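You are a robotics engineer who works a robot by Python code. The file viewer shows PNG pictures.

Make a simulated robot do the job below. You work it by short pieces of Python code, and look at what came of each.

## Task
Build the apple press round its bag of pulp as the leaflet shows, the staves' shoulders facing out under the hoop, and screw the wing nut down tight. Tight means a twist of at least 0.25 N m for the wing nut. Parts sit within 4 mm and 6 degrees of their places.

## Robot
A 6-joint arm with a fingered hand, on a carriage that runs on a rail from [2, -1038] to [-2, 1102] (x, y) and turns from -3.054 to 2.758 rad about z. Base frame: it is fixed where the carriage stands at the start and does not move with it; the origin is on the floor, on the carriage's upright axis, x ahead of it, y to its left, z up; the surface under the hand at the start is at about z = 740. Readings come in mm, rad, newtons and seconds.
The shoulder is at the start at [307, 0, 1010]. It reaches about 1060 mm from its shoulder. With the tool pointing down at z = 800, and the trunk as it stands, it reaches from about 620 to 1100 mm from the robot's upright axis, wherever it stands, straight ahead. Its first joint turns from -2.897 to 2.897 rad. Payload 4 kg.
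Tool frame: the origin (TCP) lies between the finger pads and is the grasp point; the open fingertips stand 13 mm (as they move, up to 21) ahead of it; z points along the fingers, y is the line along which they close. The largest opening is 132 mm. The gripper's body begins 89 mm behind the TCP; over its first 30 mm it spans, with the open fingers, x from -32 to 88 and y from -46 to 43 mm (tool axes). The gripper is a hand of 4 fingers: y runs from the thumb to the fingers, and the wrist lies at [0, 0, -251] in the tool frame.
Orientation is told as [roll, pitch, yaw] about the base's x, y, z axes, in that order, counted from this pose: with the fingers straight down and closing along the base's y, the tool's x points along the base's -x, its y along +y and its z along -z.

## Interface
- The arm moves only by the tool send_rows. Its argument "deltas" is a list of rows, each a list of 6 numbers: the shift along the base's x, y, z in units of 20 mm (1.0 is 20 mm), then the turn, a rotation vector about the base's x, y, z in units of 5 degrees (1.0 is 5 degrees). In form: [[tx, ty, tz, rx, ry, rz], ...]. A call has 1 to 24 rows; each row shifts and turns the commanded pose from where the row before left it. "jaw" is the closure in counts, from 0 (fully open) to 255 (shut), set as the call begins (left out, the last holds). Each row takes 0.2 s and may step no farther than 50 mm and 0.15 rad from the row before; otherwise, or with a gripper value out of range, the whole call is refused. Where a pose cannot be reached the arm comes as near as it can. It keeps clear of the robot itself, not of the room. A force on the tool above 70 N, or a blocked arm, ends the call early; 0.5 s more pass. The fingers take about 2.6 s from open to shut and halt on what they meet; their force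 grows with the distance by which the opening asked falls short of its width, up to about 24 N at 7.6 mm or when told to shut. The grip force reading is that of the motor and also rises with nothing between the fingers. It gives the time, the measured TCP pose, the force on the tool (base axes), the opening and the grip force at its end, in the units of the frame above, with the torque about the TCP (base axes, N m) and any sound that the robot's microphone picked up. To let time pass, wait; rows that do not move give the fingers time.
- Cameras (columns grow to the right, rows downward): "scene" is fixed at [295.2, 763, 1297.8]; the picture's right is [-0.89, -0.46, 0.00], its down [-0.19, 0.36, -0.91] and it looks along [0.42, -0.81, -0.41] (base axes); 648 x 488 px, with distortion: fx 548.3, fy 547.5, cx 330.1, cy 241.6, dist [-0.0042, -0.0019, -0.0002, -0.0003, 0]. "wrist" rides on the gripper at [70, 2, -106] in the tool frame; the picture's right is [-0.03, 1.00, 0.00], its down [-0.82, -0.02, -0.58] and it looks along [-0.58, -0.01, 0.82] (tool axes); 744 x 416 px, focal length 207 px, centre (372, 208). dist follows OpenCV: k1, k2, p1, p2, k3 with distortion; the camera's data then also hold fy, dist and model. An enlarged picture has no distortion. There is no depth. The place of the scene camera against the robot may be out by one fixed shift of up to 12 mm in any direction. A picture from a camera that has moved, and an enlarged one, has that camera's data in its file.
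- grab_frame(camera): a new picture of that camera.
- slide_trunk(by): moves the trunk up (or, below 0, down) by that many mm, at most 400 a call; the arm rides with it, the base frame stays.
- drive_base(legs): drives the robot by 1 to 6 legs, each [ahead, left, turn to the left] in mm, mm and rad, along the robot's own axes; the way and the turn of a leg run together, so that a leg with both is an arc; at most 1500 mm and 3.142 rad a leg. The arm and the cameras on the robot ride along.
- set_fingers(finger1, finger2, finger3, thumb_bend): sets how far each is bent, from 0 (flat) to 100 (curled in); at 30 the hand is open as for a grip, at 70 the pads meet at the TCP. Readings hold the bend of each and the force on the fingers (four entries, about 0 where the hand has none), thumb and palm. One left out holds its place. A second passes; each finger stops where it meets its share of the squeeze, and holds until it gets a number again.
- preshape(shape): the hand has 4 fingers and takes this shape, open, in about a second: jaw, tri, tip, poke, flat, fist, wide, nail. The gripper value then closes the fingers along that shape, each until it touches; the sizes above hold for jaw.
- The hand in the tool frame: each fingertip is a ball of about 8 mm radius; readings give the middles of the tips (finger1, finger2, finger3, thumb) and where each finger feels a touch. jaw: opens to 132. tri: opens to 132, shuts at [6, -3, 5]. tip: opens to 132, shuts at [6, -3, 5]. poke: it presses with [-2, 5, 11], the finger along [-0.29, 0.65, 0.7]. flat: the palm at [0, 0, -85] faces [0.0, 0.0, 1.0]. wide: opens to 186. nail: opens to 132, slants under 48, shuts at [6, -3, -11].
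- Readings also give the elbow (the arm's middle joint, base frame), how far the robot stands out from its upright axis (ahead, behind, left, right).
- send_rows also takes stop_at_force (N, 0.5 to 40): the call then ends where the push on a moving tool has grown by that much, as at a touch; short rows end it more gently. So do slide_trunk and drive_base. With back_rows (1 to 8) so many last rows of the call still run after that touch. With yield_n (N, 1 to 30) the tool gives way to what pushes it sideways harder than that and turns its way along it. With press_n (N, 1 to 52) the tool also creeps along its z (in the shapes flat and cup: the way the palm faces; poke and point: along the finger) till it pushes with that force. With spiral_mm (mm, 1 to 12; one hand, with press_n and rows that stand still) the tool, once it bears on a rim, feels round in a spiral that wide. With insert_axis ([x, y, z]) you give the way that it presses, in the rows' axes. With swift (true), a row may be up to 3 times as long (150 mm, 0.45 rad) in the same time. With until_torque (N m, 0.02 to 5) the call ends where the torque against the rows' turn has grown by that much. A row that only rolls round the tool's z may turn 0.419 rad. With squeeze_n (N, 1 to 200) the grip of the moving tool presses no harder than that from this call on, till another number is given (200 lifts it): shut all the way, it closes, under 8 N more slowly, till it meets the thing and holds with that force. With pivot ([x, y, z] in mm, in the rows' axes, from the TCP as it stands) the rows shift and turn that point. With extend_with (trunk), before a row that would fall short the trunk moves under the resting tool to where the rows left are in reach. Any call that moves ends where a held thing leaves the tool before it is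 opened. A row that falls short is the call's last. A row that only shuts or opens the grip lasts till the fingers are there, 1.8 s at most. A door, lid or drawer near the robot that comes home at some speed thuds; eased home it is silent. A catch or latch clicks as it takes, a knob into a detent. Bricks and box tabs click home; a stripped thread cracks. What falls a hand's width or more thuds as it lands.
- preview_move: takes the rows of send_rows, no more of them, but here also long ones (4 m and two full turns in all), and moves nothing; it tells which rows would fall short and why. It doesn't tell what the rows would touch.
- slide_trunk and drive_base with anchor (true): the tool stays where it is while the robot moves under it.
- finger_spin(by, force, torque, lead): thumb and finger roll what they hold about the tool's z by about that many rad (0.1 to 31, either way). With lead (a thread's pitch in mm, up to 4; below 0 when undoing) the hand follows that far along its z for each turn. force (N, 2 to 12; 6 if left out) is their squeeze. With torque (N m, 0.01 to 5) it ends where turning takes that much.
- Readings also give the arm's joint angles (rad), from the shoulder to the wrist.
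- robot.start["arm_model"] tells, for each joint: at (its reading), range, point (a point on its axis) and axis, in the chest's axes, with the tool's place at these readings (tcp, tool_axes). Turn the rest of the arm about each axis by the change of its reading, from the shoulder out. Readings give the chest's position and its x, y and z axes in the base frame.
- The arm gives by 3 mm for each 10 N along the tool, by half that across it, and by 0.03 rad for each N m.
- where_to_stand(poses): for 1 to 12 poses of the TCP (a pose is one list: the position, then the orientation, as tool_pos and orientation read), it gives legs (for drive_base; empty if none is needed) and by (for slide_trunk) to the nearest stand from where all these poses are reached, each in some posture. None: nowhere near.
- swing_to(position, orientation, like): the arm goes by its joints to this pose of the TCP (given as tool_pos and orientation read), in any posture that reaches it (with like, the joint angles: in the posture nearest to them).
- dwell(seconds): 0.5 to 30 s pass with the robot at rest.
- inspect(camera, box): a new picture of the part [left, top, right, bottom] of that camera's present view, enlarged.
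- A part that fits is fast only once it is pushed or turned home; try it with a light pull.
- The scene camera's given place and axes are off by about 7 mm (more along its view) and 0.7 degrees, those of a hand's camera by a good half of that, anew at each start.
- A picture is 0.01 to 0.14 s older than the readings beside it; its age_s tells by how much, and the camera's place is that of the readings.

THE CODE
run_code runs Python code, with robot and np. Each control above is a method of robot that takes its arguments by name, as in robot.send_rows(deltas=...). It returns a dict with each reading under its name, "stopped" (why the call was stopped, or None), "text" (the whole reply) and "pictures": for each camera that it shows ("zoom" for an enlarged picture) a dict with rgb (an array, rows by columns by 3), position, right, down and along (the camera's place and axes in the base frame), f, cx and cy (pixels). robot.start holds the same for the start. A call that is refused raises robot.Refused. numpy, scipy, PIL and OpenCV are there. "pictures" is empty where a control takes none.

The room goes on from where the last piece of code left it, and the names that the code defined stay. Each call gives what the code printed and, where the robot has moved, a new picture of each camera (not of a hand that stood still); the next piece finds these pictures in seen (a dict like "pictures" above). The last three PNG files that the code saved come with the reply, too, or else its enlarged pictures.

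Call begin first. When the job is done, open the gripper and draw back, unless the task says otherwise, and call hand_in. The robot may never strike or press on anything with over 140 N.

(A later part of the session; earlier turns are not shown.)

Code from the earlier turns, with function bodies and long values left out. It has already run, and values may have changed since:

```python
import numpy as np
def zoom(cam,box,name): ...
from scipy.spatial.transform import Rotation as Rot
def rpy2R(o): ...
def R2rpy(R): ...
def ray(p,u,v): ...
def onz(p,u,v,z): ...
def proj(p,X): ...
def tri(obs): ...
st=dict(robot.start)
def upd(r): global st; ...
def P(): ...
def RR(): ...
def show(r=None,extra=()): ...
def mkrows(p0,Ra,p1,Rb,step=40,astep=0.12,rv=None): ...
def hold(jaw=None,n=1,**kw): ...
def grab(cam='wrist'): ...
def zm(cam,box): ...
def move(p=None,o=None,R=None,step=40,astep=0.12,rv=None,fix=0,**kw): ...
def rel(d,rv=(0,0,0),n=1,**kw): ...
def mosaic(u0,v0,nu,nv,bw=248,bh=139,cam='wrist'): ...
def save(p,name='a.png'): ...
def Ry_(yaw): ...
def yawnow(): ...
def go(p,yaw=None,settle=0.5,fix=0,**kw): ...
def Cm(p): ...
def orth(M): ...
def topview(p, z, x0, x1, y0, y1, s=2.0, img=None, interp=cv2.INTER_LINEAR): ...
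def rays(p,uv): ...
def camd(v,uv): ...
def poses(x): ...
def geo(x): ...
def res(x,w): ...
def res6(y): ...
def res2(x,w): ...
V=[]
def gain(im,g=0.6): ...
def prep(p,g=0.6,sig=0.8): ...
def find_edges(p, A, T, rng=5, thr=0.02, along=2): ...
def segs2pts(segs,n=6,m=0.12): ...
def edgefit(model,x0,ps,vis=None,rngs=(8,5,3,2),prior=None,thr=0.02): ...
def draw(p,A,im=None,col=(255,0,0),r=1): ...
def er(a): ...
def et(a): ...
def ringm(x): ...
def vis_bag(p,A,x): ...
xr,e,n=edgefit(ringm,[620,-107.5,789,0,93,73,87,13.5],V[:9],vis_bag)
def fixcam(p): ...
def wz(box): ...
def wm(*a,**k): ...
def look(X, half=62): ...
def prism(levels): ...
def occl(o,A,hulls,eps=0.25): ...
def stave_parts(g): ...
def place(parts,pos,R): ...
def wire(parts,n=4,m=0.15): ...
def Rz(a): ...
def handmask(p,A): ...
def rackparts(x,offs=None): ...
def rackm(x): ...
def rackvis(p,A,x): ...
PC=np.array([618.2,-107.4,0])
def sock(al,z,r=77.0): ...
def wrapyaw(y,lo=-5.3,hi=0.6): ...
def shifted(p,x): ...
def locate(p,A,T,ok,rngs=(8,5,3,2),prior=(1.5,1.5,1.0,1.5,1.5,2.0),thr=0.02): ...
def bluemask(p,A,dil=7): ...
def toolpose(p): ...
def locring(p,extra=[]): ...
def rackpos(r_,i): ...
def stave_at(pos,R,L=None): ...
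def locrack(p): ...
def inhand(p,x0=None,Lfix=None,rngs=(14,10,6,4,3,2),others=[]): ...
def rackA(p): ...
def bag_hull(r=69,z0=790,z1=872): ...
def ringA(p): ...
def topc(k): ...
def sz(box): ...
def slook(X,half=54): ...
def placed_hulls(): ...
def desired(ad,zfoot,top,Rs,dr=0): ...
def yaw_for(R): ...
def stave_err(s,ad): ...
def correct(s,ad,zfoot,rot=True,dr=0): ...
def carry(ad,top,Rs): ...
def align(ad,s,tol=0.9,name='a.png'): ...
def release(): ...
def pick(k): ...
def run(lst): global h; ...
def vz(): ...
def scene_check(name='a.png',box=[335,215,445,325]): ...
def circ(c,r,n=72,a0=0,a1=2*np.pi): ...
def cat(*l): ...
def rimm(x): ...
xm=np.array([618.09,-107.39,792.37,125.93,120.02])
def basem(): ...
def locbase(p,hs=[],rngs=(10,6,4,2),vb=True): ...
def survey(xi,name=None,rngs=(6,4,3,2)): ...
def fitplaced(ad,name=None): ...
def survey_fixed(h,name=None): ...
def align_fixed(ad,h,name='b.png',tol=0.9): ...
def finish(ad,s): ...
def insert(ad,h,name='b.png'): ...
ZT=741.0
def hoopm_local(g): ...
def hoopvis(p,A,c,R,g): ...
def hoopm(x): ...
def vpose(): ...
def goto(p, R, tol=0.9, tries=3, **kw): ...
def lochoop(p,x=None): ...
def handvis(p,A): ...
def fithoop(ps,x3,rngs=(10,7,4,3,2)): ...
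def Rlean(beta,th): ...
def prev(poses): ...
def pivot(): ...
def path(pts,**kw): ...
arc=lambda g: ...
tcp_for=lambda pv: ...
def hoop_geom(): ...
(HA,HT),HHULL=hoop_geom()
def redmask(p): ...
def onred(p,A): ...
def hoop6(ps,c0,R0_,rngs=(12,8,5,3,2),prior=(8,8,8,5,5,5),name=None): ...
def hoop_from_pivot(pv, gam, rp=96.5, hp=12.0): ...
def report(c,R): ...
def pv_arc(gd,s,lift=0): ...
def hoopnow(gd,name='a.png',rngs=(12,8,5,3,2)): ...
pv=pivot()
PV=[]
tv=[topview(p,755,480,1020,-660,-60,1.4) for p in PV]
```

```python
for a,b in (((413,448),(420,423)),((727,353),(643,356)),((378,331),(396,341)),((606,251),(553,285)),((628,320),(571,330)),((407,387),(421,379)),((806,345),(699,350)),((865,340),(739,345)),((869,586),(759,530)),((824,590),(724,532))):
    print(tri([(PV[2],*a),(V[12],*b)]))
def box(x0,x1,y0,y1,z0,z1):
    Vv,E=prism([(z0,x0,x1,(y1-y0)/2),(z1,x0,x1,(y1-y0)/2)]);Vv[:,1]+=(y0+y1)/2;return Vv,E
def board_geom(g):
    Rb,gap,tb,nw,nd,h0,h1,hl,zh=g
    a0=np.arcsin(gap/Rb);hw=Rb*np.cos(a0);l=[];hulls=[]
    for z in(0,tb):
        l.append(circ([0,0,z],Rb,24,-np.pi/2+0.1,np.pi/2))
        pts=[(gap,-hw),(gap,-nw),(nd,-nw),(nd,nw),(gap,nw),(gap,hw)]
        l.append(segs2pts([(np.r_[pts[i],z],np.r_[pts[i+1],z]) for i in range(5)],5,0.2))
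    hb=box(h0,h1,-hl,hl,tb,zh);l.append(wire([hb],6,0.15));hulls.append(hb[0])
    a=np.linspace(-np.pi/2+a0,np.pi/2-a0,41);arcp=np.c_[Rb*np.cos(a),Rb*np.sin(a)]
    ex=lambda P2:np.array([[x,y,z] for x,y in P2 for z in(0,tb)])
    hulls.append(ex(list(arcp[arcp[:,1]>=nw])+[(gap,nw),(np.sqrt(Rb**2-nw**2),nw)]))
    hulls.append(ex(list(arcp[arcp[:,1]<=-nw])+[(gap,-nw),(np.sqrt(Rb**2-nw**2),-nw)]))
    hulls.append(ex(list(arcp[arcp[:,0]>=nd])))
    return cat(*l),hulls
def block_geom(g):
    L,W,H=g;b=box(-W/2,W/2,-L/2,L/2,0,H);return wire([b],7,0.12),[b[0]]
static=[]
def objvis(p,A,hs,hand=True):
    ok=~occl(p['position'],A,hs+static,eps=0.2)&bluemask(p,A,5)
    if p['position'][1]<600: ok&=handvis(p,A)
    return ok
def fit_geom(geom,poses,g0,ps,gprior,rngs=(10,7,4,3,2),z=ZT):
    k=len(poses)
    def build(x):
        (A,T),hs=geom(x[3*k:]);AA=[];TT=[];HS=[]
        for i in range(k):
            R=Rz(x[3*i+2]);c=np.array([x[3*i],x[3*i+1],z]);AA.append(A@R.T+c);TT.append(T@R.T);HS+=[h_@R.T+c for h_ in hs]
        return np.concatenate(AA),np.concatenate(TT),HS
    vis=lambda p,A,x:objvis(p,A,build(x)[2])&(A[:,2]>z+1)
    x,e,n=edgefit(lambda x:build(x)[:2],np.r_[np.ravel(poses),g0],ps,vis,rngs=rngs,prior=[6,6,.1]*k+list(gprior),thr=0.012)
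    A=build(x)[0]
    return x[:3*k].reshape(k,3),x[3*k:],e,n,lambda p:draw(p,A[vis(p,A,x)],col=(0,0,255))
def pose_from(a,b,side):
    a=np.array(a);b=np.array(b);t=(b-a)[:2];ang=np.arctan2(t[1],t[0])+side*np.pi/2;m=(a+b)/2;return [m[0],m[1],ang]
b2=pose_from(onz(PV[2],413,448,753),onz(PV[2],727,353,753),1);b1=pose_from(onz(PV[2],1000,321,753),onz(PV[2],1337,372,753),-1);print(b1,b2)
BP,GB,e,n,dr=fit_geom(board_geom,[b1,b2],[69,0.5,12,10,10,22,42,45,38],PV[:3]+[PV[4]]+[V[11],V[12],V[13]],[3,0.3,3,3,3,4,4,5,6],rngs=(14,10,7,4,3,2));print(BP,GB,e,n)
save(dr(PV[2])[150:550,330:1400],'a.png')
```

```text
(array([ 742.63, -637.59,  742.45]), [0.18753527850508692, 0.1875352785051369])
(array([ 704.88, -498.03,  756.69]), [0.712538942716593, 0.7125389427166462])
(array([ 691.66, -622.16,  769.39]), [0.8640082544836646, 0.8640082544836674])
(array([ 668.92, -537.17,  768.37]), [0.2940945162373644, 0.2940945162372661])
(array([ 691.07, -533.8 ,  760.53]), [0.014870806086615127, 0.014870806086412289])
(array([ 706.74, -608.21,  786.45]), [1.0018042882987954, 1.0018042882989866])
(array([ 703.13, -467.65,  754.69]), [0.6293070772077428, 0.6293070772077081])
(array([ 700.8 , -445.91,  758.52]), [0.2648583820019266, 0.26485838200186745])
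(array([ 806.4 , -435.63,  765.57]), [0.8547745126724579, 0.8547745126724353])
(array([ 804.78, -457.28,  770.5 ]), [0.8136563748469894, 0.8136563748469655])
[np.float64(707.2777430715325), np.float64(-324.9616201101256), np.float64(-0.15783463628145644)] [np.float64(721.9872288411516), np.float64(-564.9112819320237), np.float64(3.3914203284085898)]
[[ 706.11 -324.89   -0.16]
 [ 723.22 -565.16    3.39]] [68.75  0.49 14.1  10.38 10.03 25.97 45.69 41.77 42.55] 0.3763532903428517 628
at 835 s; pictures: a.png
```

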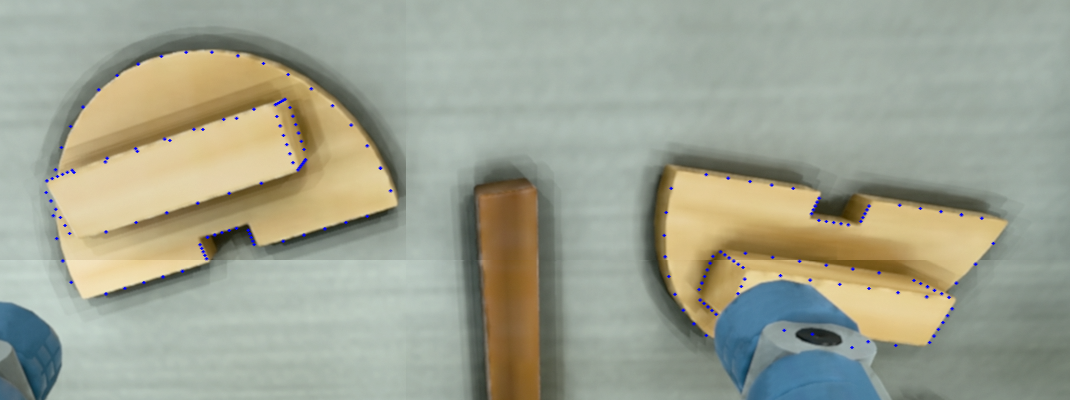

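```python
GBD=board_geom(GB)
def fit6(ps,geom,c0,R0_,rngs=(10,7,4,3,2),prior=(6,6,3,2,2,4),name=None,others=[],zmin=-1e9):
    (A0,T0),hs=geom
    pose=lambda x:(c0+x[:3],Rot.from_rotvec(np.radians(x[3:])).as_matrix()@R0_)
    def mod(x): c,R=pose(x);return A0@R.T+c,T0@R.T
    def vis(p,A,x):
        c,R=pose(x);return objvis(p,A,[h_@R.T+c for h_ in hs]+others)&(A[:,2]>zmin)
    x,e,n=edgefit(mod,np.zeros(6),ps,vis,rngs=rngs,prior=prior,thr=0.012)
    c,R=pose(x);A=mod(x)[0]
    if name:
        ims=[draw(p,A[vis(p,A,x)],col=(0,0,255)) for p in ps];H=max(i.shape[0] for i in ims)
        save(np.hstack([np.pad(i,((0,H-i.shape[0]),(0,0),(0,0))) for i in ims]),name)
    return c,R,round(e,2),n
def ontable(p,geom,c,R,name=None,rngs=(12,8,5,3,2)):
    return fit6([p],geom,np.array(c,float),R,rngs,(6,6,0.3,0.05,0.05,5),name,zmin=ZT+1)
def yawof(R): return np.arctan2(R[1,0],R[0,0])
def turn_to(p,R,yaw,step=30):
    # level, yaw, then lean
    go(p,yaw,settle=0,step=step);move(p,R=R,astep=0.06);upd(robot.dwell(seconds=0.5))
# grasp of a board in its own frame
RgB=Rlean(0,np.radians(10));pgB=np.array([34,0,35.0])-RgB@np.array([-18,0,4.5])
def approach(geom,c,R,Rg,pg,yaw,zsafe=960,hov=45):
    want=c+R@pg;Rt=R@Rg
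    if P()[2]<zsafe-5: go(np.r_[P()[:2],zsafe],settle=0)
    go(np.r_[want[:2],max(zsafe,P()[2])],yaw,settle=0)
    turn_to(np.r_[want[:2],want[2]+110],Rt,yaw)
    goto(want+[0,0,hov],Rt,tol=2,tries=1)
    p=wm(126,0,2,2);c2,R2,e,n=ontable(p,geom,c,R,'a.png');print(' seen',c2-c,round(np.degrees(yawof(R.T@R2)),2),e,n)
    return c2,R2,e,n,p
def descend(geom,c,R,Rg,pg,p,tol=1.0):
    for it in range(3):
        tp,Rn=toolpose(p);want=c+R@pg;d=want-tp;d[2]=want[2]-(2*tp[2]+P()[2])/3
        rv=Rot.from_matrix(R@Rg@Rn.T).as_rotvec();print('  err',Rn.T@d,np.degrees(rv))
        if it and np.linalg.norm(d[:2])<tol and abs(d[2])<1.3: break
        if np.linalg.norm(rv)<0.006: rv=np.zeros(3)
        if abs(d[2])>15 and (np.linalg.norm(d[:2])>2.5 or np.linalg.norm(rv)>0.02):
            rel(np.r_[d[:2],0],rv,n=3);d[:2]=0;rv=np.zeros(3)
        r=rel(d,rv,n=max(1,int(abs(d[2])/5)),stop_at_force=4)
        if r['stopped']: print('STOP',r['stopped']);return None
        upd(robot.dwell(seconds=0.5))
        p=wm(126,0,2,2);c,R,e,n=ontable(p,geom,c,R,'a.png',(8,5,3,2));print('  fit',e,n)
    return c,R
upd(robot.set_fingers(finger1=28,thumb_bend=26,finger2=38,finger3=38));print(st['fingertips'])
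cB=np.r_[BP[0][:2],ZT];RB=Rz(BP[0][2])
cB,RB,e,n,p=approach(GBD,cB,RB,RgB,pgB,BP[0][2]-np.pi)
```

```text
[[18.1, 76.7, 4.5], [-17.8, 61.9, 5.5], [-18.0, -61.2, 4.6], [17.9, -78.0, 4.4]]
 seen [-0.8   0.45 -2.3 ] -0.02 0.21 48
at 848 s; pictures: scene, wrist, a.png
```

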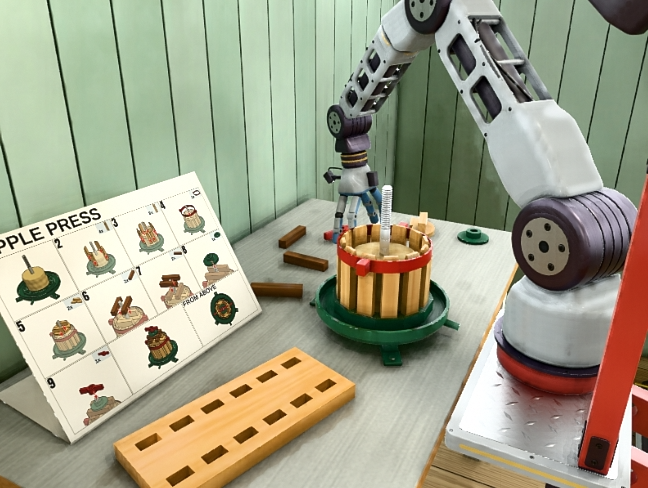

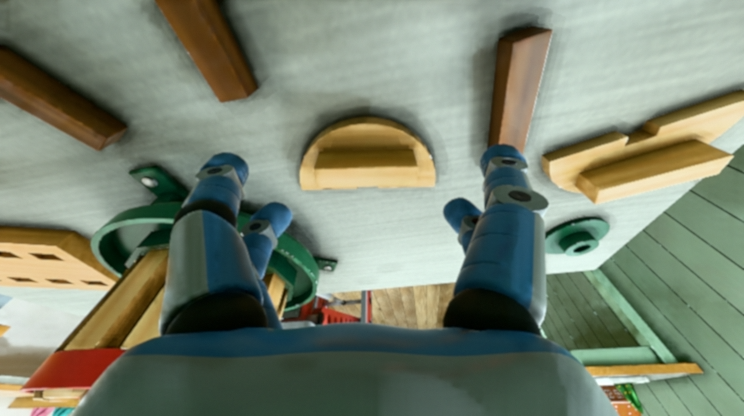

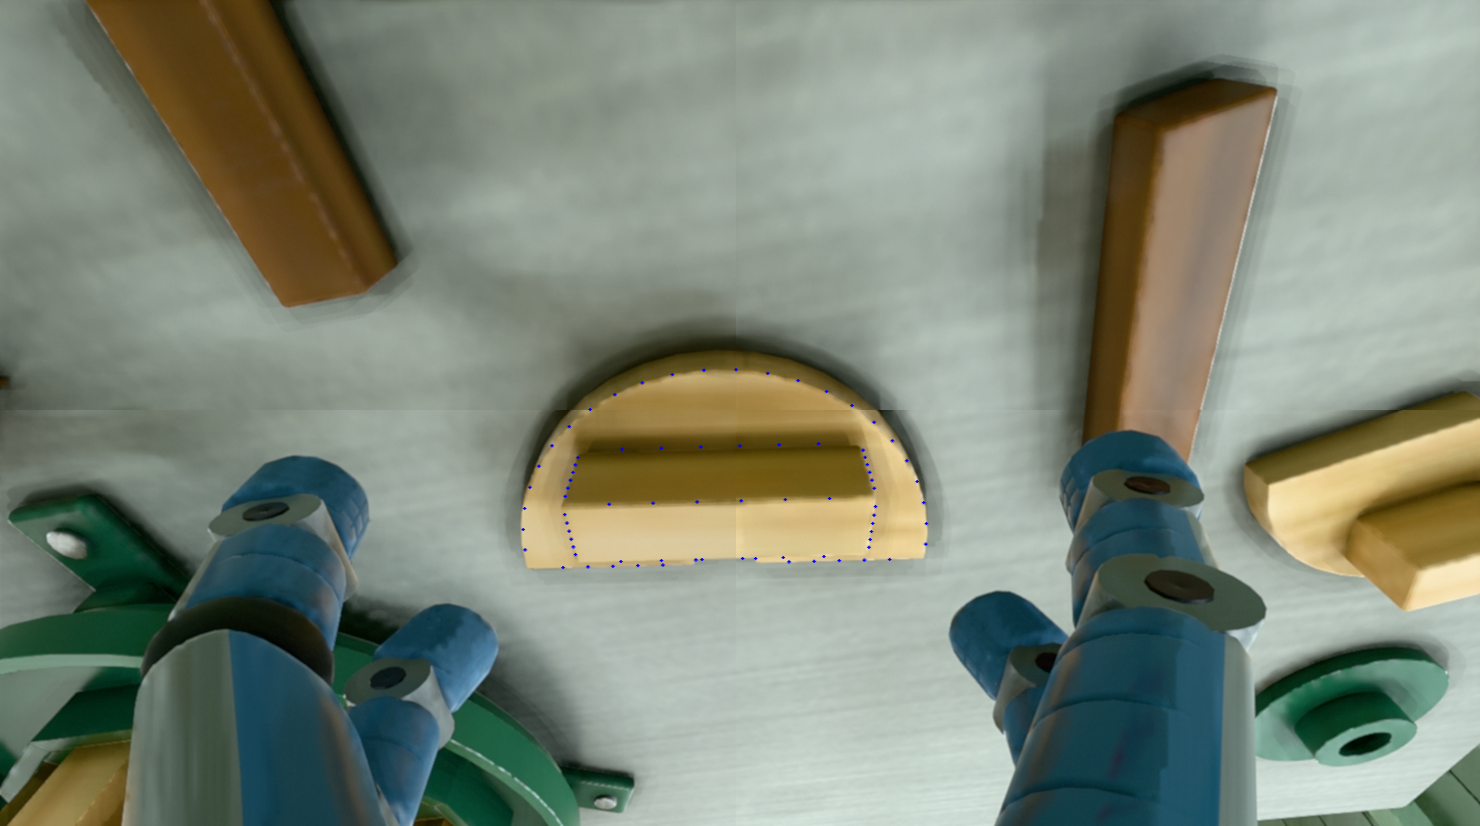

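```python
def ontable(p,geom,c,R,name=None,rngs=(12,8,5,3,2)):
    return fit6([p],geom,np.r_[c[:2],ZT],R,rngs,(6,6,0.03,0.005,0.005,5),name,zmin=ZT+1)
cB,RB,e,n=ontable(p,GBD,cB,RB)
out=descend(GBD,cB,RB,RgB,pgB,p)
def inhand_obj(geom,cl,Rl,name='b.png',rngs=(10,7,4,3,2),prior=(2,2,1.0,2,2,3),p=None,others=[]):
    p=p or wm(126,0,2,2);tp,R=toolpose(p)
    c,Ro,e,n=fit6([p],geom,tp+R@cl,R@Rl,rngs,prior,name,others=others)
    return R.T@(c-tp),R.T@Ro,e,n,p
if out:
    cB,RB=out;tp,R=vpose();cl0,Rl0=R.T@(cB-tp),R.T@RB
    upd(robot.set_fingers(finger2=60,finger3=60));hold(n=2);show(extra=['fingertips','finger forces','touch'])
    rel([0,0,20],n=5);rel([0,0,60],n=4);hold(n=4);show(extra=['mean force','finger forces'])
    cl,Rl,e,n,p=inhand_obj(GBD,cl0,Rl0);print(cl-cl0,np.degrees(Rot.from_matrix(Rl@Rl0.T).as_rotvec()),e,n)
```

```text
err [ 7.66 -1.67 43.26] [ 0.2  -0.11  0.89]
  fit 0.21 36
  err [-0.85  1.27  1.71] [-0.16  0.34 -0.08]
  fit 0.33 43
  err [-0.52 -0.61  1.46] [-0.25 -0.24  0.08]
  fit 0.22 30
t 854.0 pos [756.9, -333.9, 776.0] ori [0.004, -0.177, 2.988] F [0.3, 1.0, 0.1] T [-0.01, 0.02, -0.02] w 139.5 gf 7.0 stop None ('fingertips', [[18.1, 76.7, 4.5], [-18.4, 48.3, 7.5], [-17.4, -47.0, 6.9], [17.9, -78.0, 4.4]]) ('finger forces', [0.1, 6.6, 6.9, 0.1, 0.0, 0.0]) ('touch', [None, [-18.4, 41.6, 6.3], [-18.0, -42.1, 6.3], None])
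t 857.6 pos [755.4, -332.6, 856.3] ori [0.004, -0.177, 2.988] F [-0.2, 0.2, -0.5] T [-0.01, -0.03, 0.0] w 139.5 gf 7.1 stop None ('mean force', [0.2, 0.3, -1.01]) ('finger forces', [0.1, 6.8, 6.8, 0.0, 0.0, 0.0])
[-0.77  0.28 -0.21] [ 0.17 -0.15 -0.7 ] 0.3 40
at 858 s; pictures: scene, wrist, a.png, b.png
```

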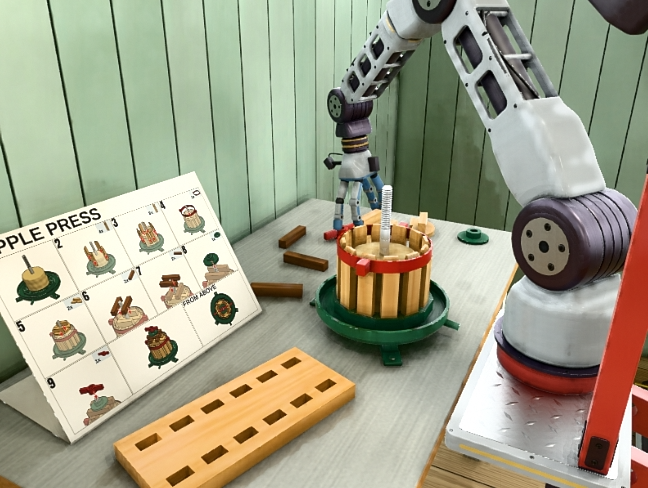

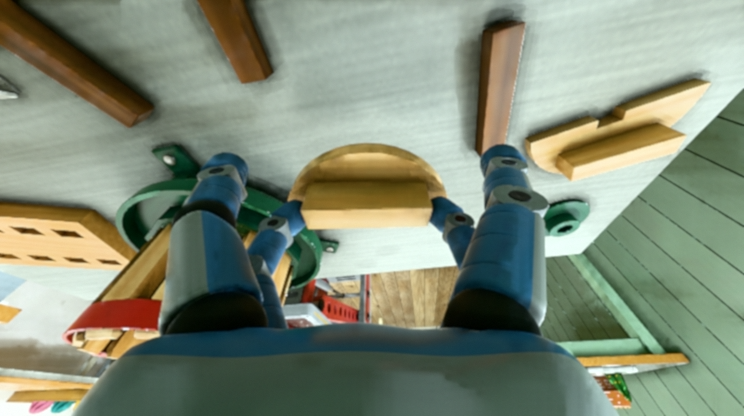

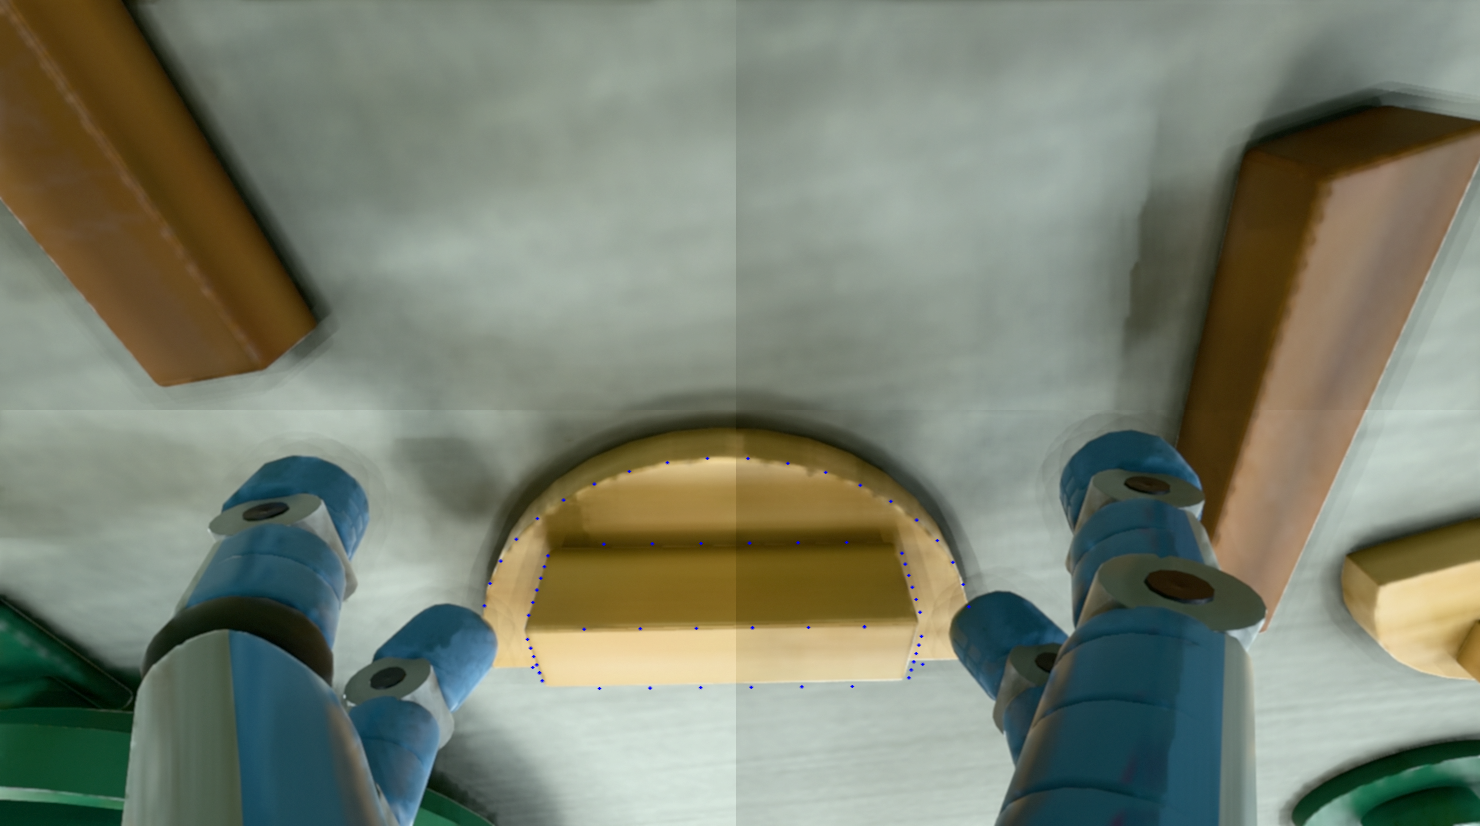

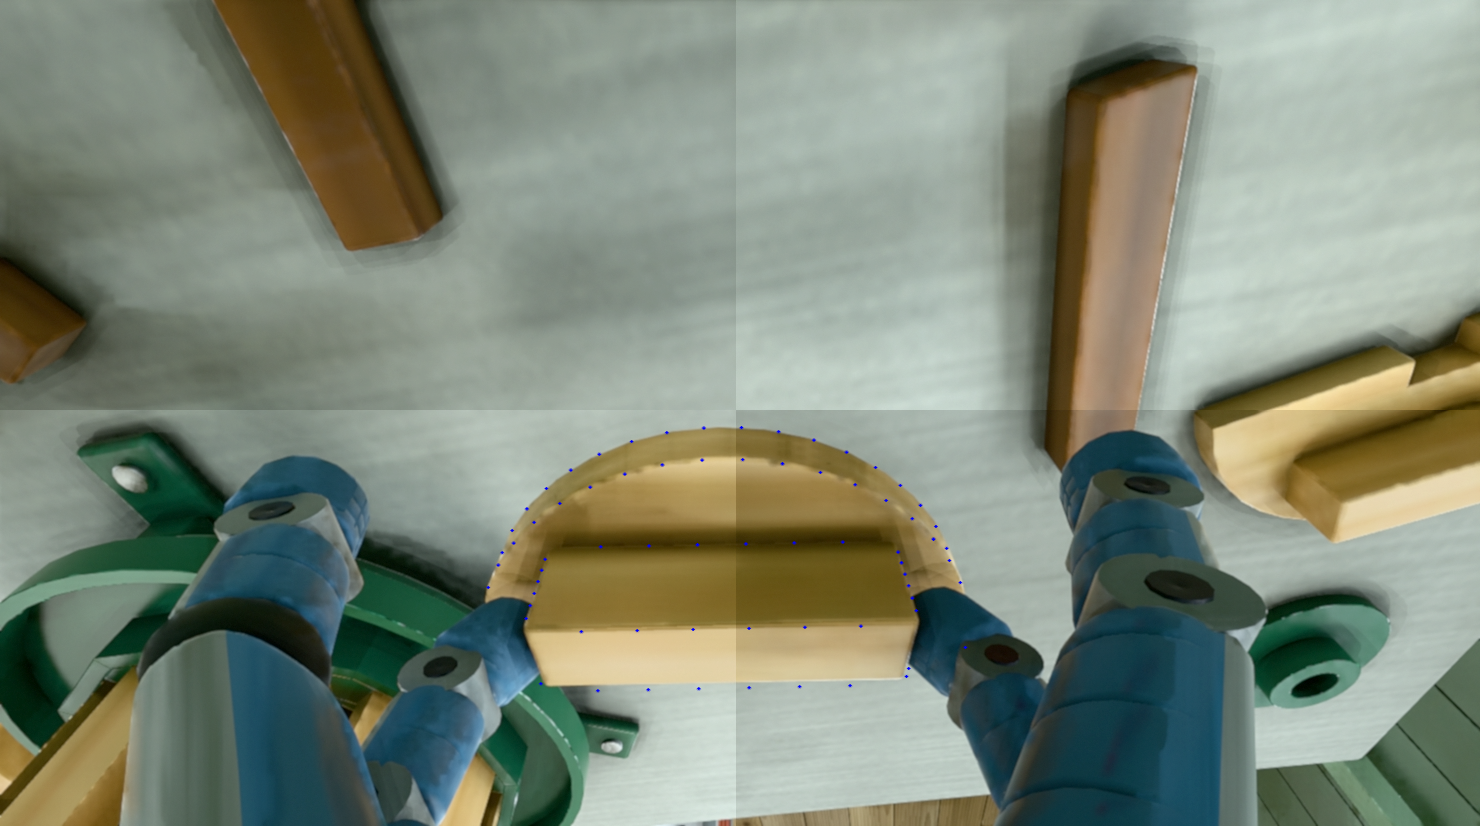

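```python
HC=PC+[0.3,0.1,885.5];HR=Rz(np.pi/2+0.009)
a_=np.linspace(0,2*np.pi,16,endpoint=False)
SPH=np.array([[PC[0]+9*np.cos(t),PC[1]+9*np.sin(t),z] for t in a_ for z in(870,1011)])
hoop_h=[h_@HR.T+HC for h_ in HHULL]
parts_h=[]
def locpress(p,hs=[],rngs=(10,6,4,2)):
    A,T=cat(circ(xm[:3],xm[3],120),circ(xm[:3],xm[4],120),ringm(xr),(HA@HR.T+HC,HT@HR.T))
    ok=bluemask(p,A)&handvis(p,A)&~occl(p['position'],A,hs+placed_hulls()+parts_h+[bag_hull(71),SPH],eps=-1.5)&~occl(p['position'],A,hoop_h,eps=0.2)
    ok[-len(HA):]=(bluemask(p,A)&handvis(p,A)&~occl(p['position'],A,hs+parts_h+[SPH],eps=-1.5)&~occl(p['position'],A,hoop_h+placed_hulls(),eps=0.2))[-len(HA):]
    q,x_,e,n=locate(p,A,T,ok,rngs=rngs,prior=(1,1,0.7,1,1,1.2));return q,x_,round(e,2),n,A[ok]
def hulls_of(geom,c,R): return [h_@R.T+c for h_ in geom[1]]
def objnow(geom,cl,Rl,name='a.png',refit=False):
    p=wm(126,0,2,2);tp,R=toolpose(p)
    if refit:
        cl2,Rl2,e,n,_=inhand_obj(geom,cl,Rl,None,(6,4,3,2),p=p,others=placed_hulls()+hoop_h+parts_h+[SPH]);print('  in hand moved',cl2-cl,np.degrees(Rot.from_matrix(Rl2@Rl.T).as_rotvec()),e,n)
    hs=hulls_of(geom,tp+R@cl,R@Rl)
    q,x_,e,n,A=locpress(p,hs);tq,Rq=toolpose(q)
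    A0=geom[0][0]@(R@Rl).T+tp+R@cl
    if name: save(draw(q,A,draw(p,A0[objvis(p,A0,hs)],col=(0,0,255)),col=(255,255,0)),name)
    c,Ro=tq+Rq@cl,Rq@Rl;print('  obj',c-PC,'rpy',np.degrees(Rot.from_matrix(Ro).as_euler('xyz')),'loc',x_,e,n)
    return c,Ro,tq,Rq
def tool_for(c,Ro,cl,Rl): R=Ro@Rl.T;return c-R@cl,R
def fixobj(now,ct,Rt,cl,Rl,**kw):
    c,Ro,tq,Rq=now;rv=Rot.from_matrix(Rt@Ro.T).as_rotvec()
    if np.linalg.norm(rv)<0.008: rv=np.zeros(3);d=ct-c
    else: d=tool_for(ct,Rt,cl,Rl)[0]-tq
    r=rel(d,rv,n=int(max(1,np.ceil(np.linalg.norm(d)/5),np.ceil(np.linalg.norm(rv)/0.03))),**kw)
    if r['stopped']: print('STOP',r['stopped'])
    upd(robot.dwell(seconds=0.5));return r
cl=(cl+cl0)/2;Rl=orth(Rl+Rl0)
tpd,Rd=tool_for(PC+[16,0,925],Rz(0),cl,Rl)
move([P()[0],P()[1],1085],step=25);move(np.r_[tpd[:2],1085],R=Rd,step=25,astep=0.05);upd(robot.dwell(seconds=0.5))
goto(np.r_[tpd[:2],1065],Rd,tol=1.5);goto(tpd,Rd,stop_at_force=4)
now=objnow(GBD,cl,Rl,refit=True)
save(slook(PC+[0,0,930],75),'b.png')
```

```text
in hand moved [0.25 0.27 0.04] [-0.1   0.39 -0.37] 0.22 45
  obj [ 18.02   0.46 924.14] rpy [0.37 0.3  0.03] loc [ 2.39 -0.98 -2.18  5.24  7.04 -0.31] 0.45 197
at 874 s; pictures: scene, wrist, a.png, b.png
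```

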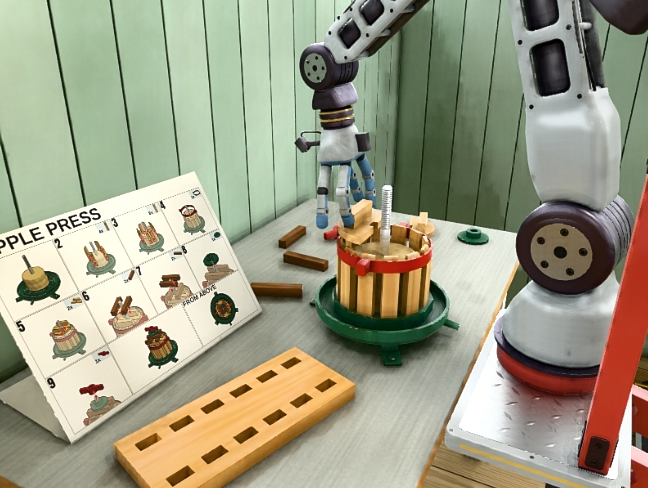

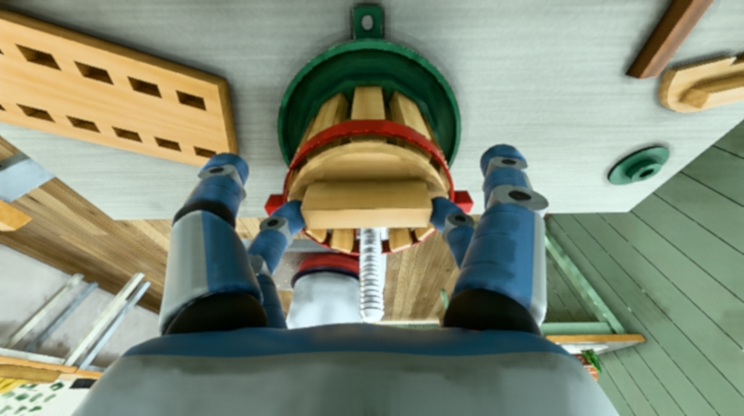

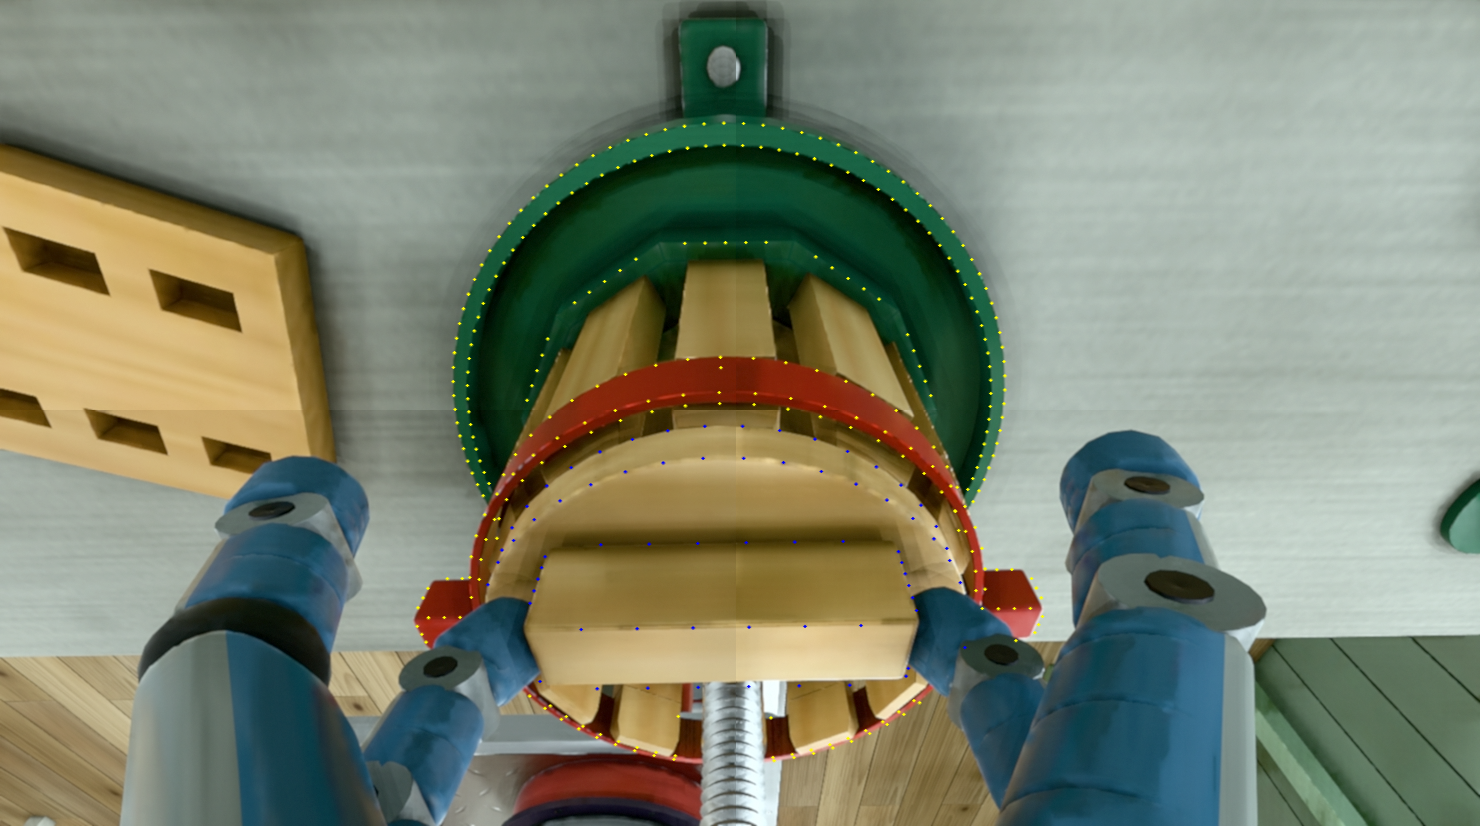

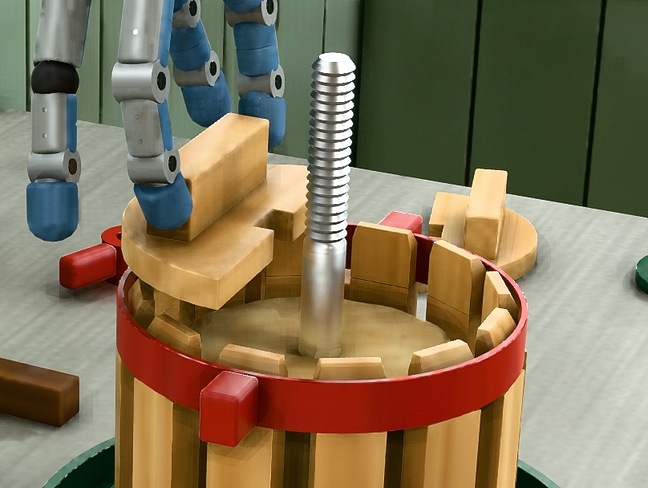

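```python
def scenefit(geom,c,Ro,name='b.png',half=62,prior=(3,0.05,3,0.02,0.02,0.02),rngs=(8,5,3,2)):
    ps=slook(c+[0,0,10],half)
    c2,R2,e,n=fit6([ps],geom,c,Ro,rngs,prior,name,others=placed_hulls()+hoop_h+parts_h+[SPH]);print('  scene says',c2-PC,e,n);return c2
scenefit(GBD,now[0],now[1],None)
fixobj(now,PC+[2.0,0,917],Rz(0),cl,Rl,stop_at_force=4)
now=objnow(GBD,cl,Rl);scenefit(GBD,now[0],now[1])
```

```text
scene says [ 17.13   0.46 923.94] 0.44 52
  obj [  1.64  -0.32 918.27] rpy [-0.1  -0.11  0.33] loc [ 0.72 -0.54 -1.07  5.9   5.53  4.98] 0.44 179
  scene says [  1.32  -0.32 917.95] 0.42 59
at 876 s; pictures: scene, wrist, a.png, b.png
```

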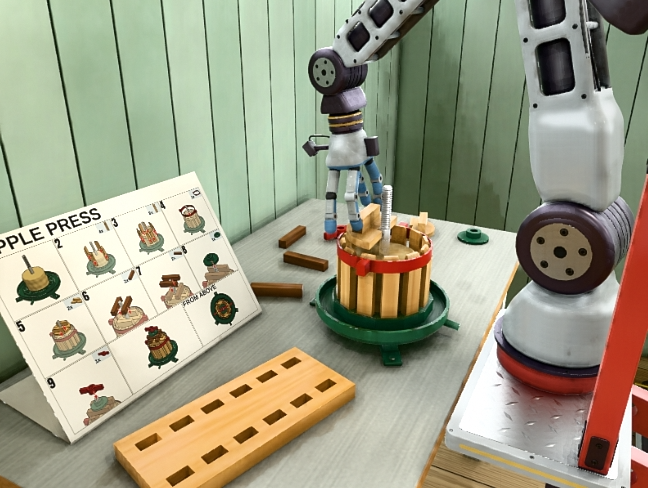

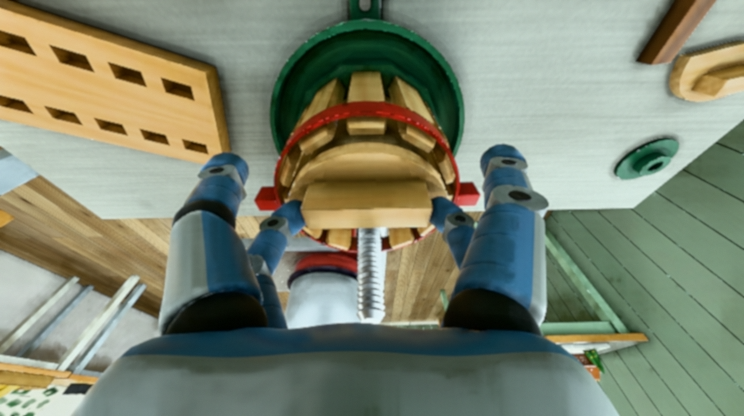

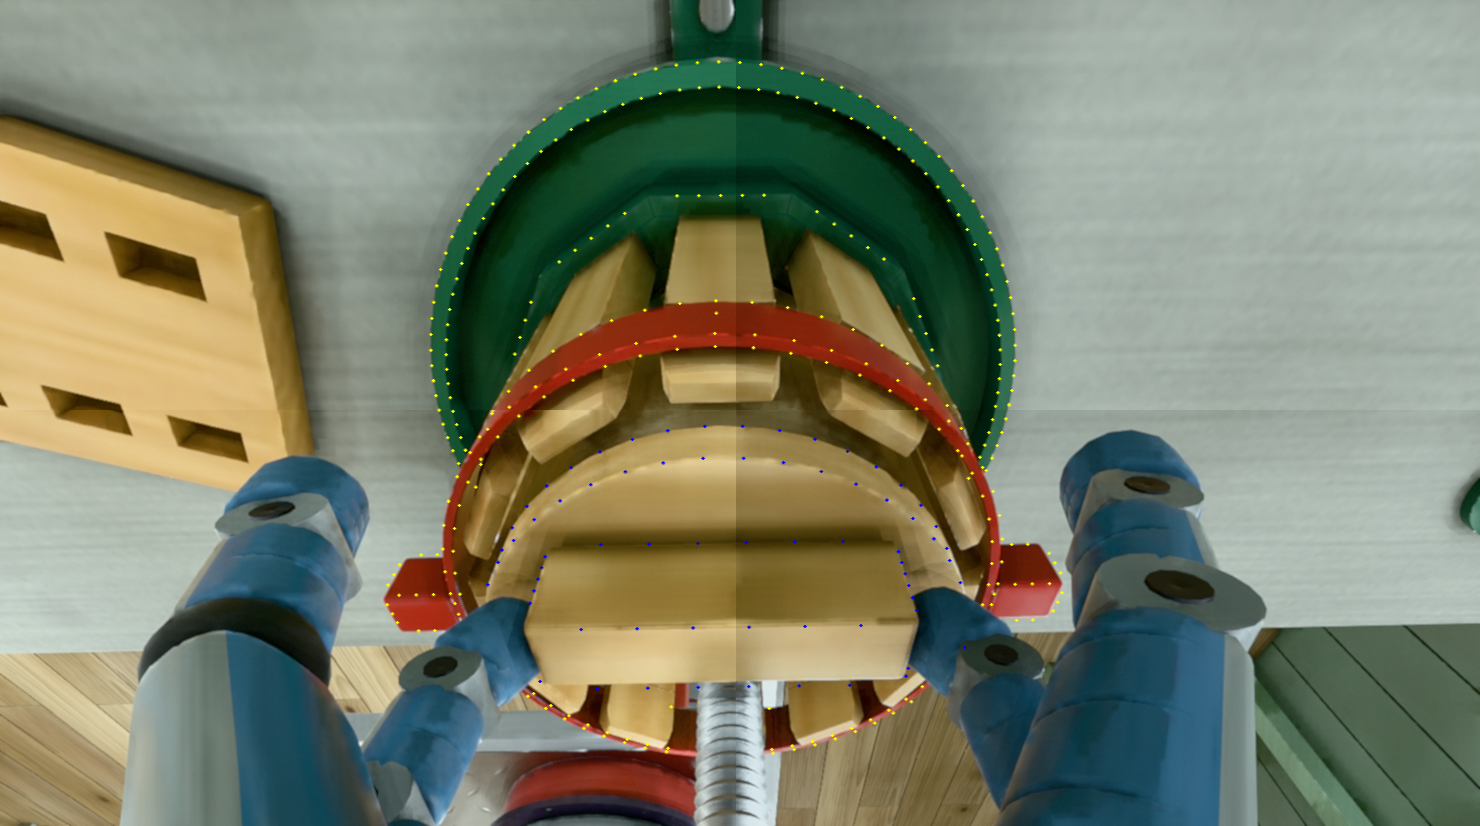

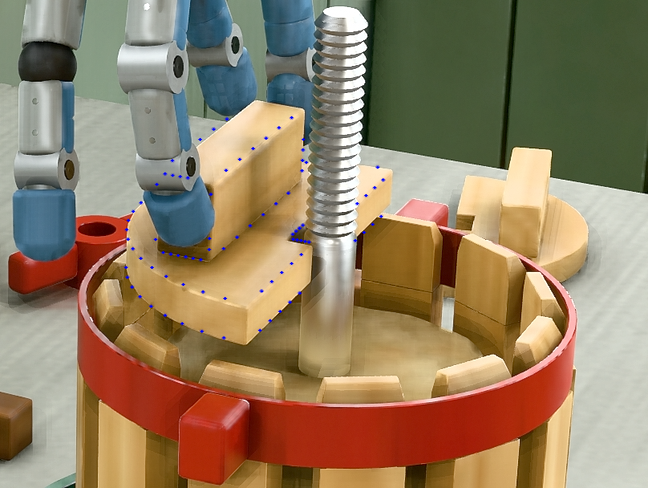

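```python
r=rel([-0.6,0.2,-56],n=22,stop_at_force=3.5);show(extra=['touch']);upd(robot.dwell(seconds=0.5))
now=objnow(GBD,cl,Rl,refit=True);save(slook(PC+[0,0,930],75),'b.png')
```

```text
t 879.5 pos [672.0, -104.2, 915.6] ori [0.014, -0.169, -3.128] F [-1.3, 0.1, -0.1] T [-0.02, -0.03, 0.0] w 139.5 gf 6.8 stop stopped in row 17: the force on the tool changed by as much as was asked; the commanded pose now lies on the row's line, as far along as the tool got ('touch', [None, [-18.2, 42.2, 7.4], [-18.7, -42.4, 7.1], None])
  in hand moved [ 0.57 -0.84  1.12] [0.97 1.03 0.81] 0.32 34
  obj [  1.91   1.41 880.95] rpy [-0.13 -0.05 -0.39] loc [ 0.87 -1.48 -1.42  6.24  5.86 -8.7 ] 0.45 161
at 880 s; pictures: scene, wrist, a.png, b.png
```

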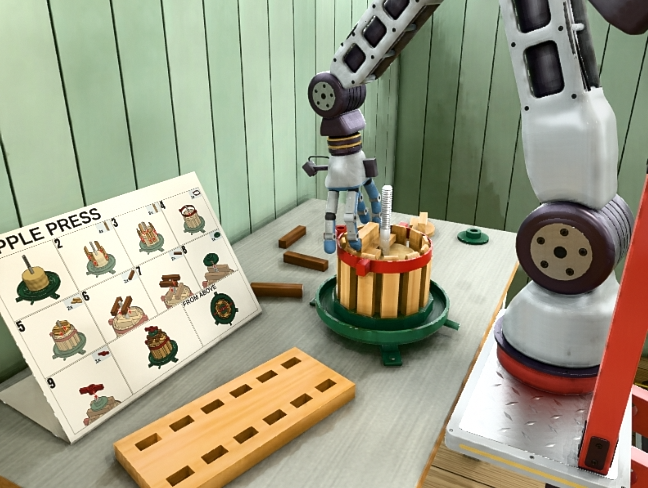

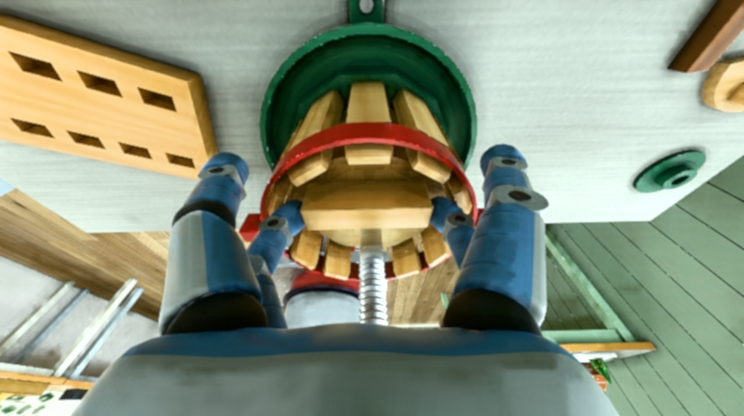

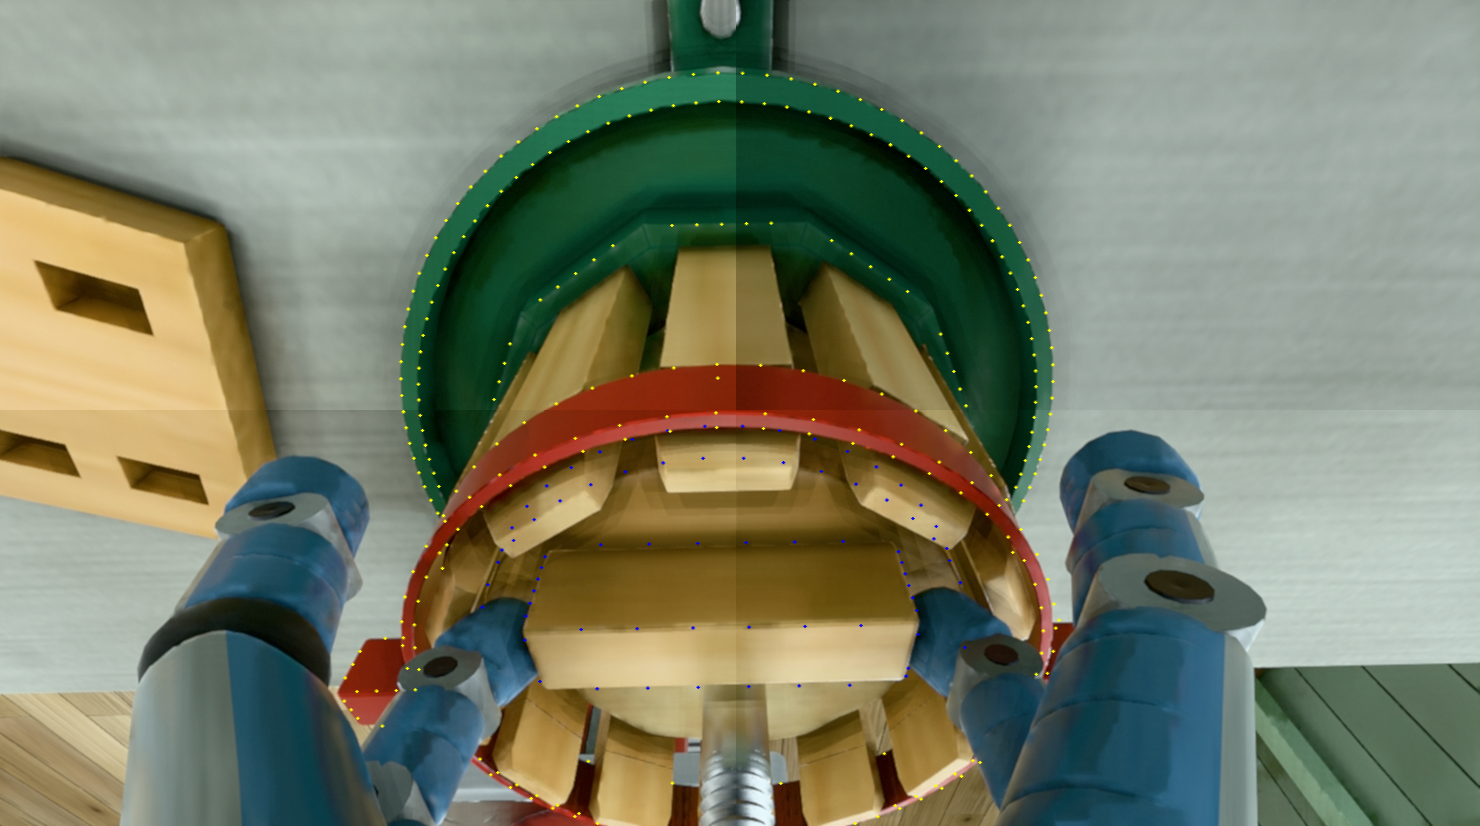

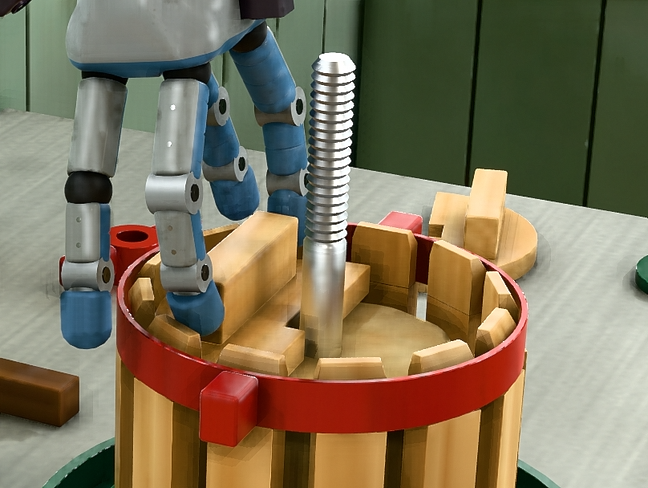

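```python
ps=slook(PC+[0,0,885],36)
A=np.concatenate([circ(PC+[0,0,z],9.0,40)[0] for z in(870,880,890)]);A=A[(A-PC)[:,:2]@(ps['position']-PC)[:2]>0]
save(draw(ps,A,r=0.8),'a.png')
rel([0,0,1.5]);rel([-1.0,-1.0,0]);r=rel([0,0,-6],n=6,stop_at_force=4);show();upd(robot.dwell(seconds=0.5))
now=objnow(GBD,cl,Rl,None);scenefit(GBD,now[0],now[1])
```

```text
t 882.5 pos [668.9, -104.2, 914.7] ori [0.013, -0.172, -3.126] F [-0.4, 0.4, 0.1] T [0.02, 0.06, -0.02] w 139.5 gf 6.5 stop stopped in row 5: the force on the tool changed by as much as was asked; the commanded pose now lies on the row's line, as far along as the tool got
  obj [  0.67   0.37 880.69] rpy [-0.09  0.01 -0.28] loc [ 1.47 -2.65 -0.94  6.42  4.85 -5.91] 0.42 152
  scene says [  0.83   0.37 880.79] 0.2 40
at 883 s; pictures: scene, wrist, a.png, b.png
```

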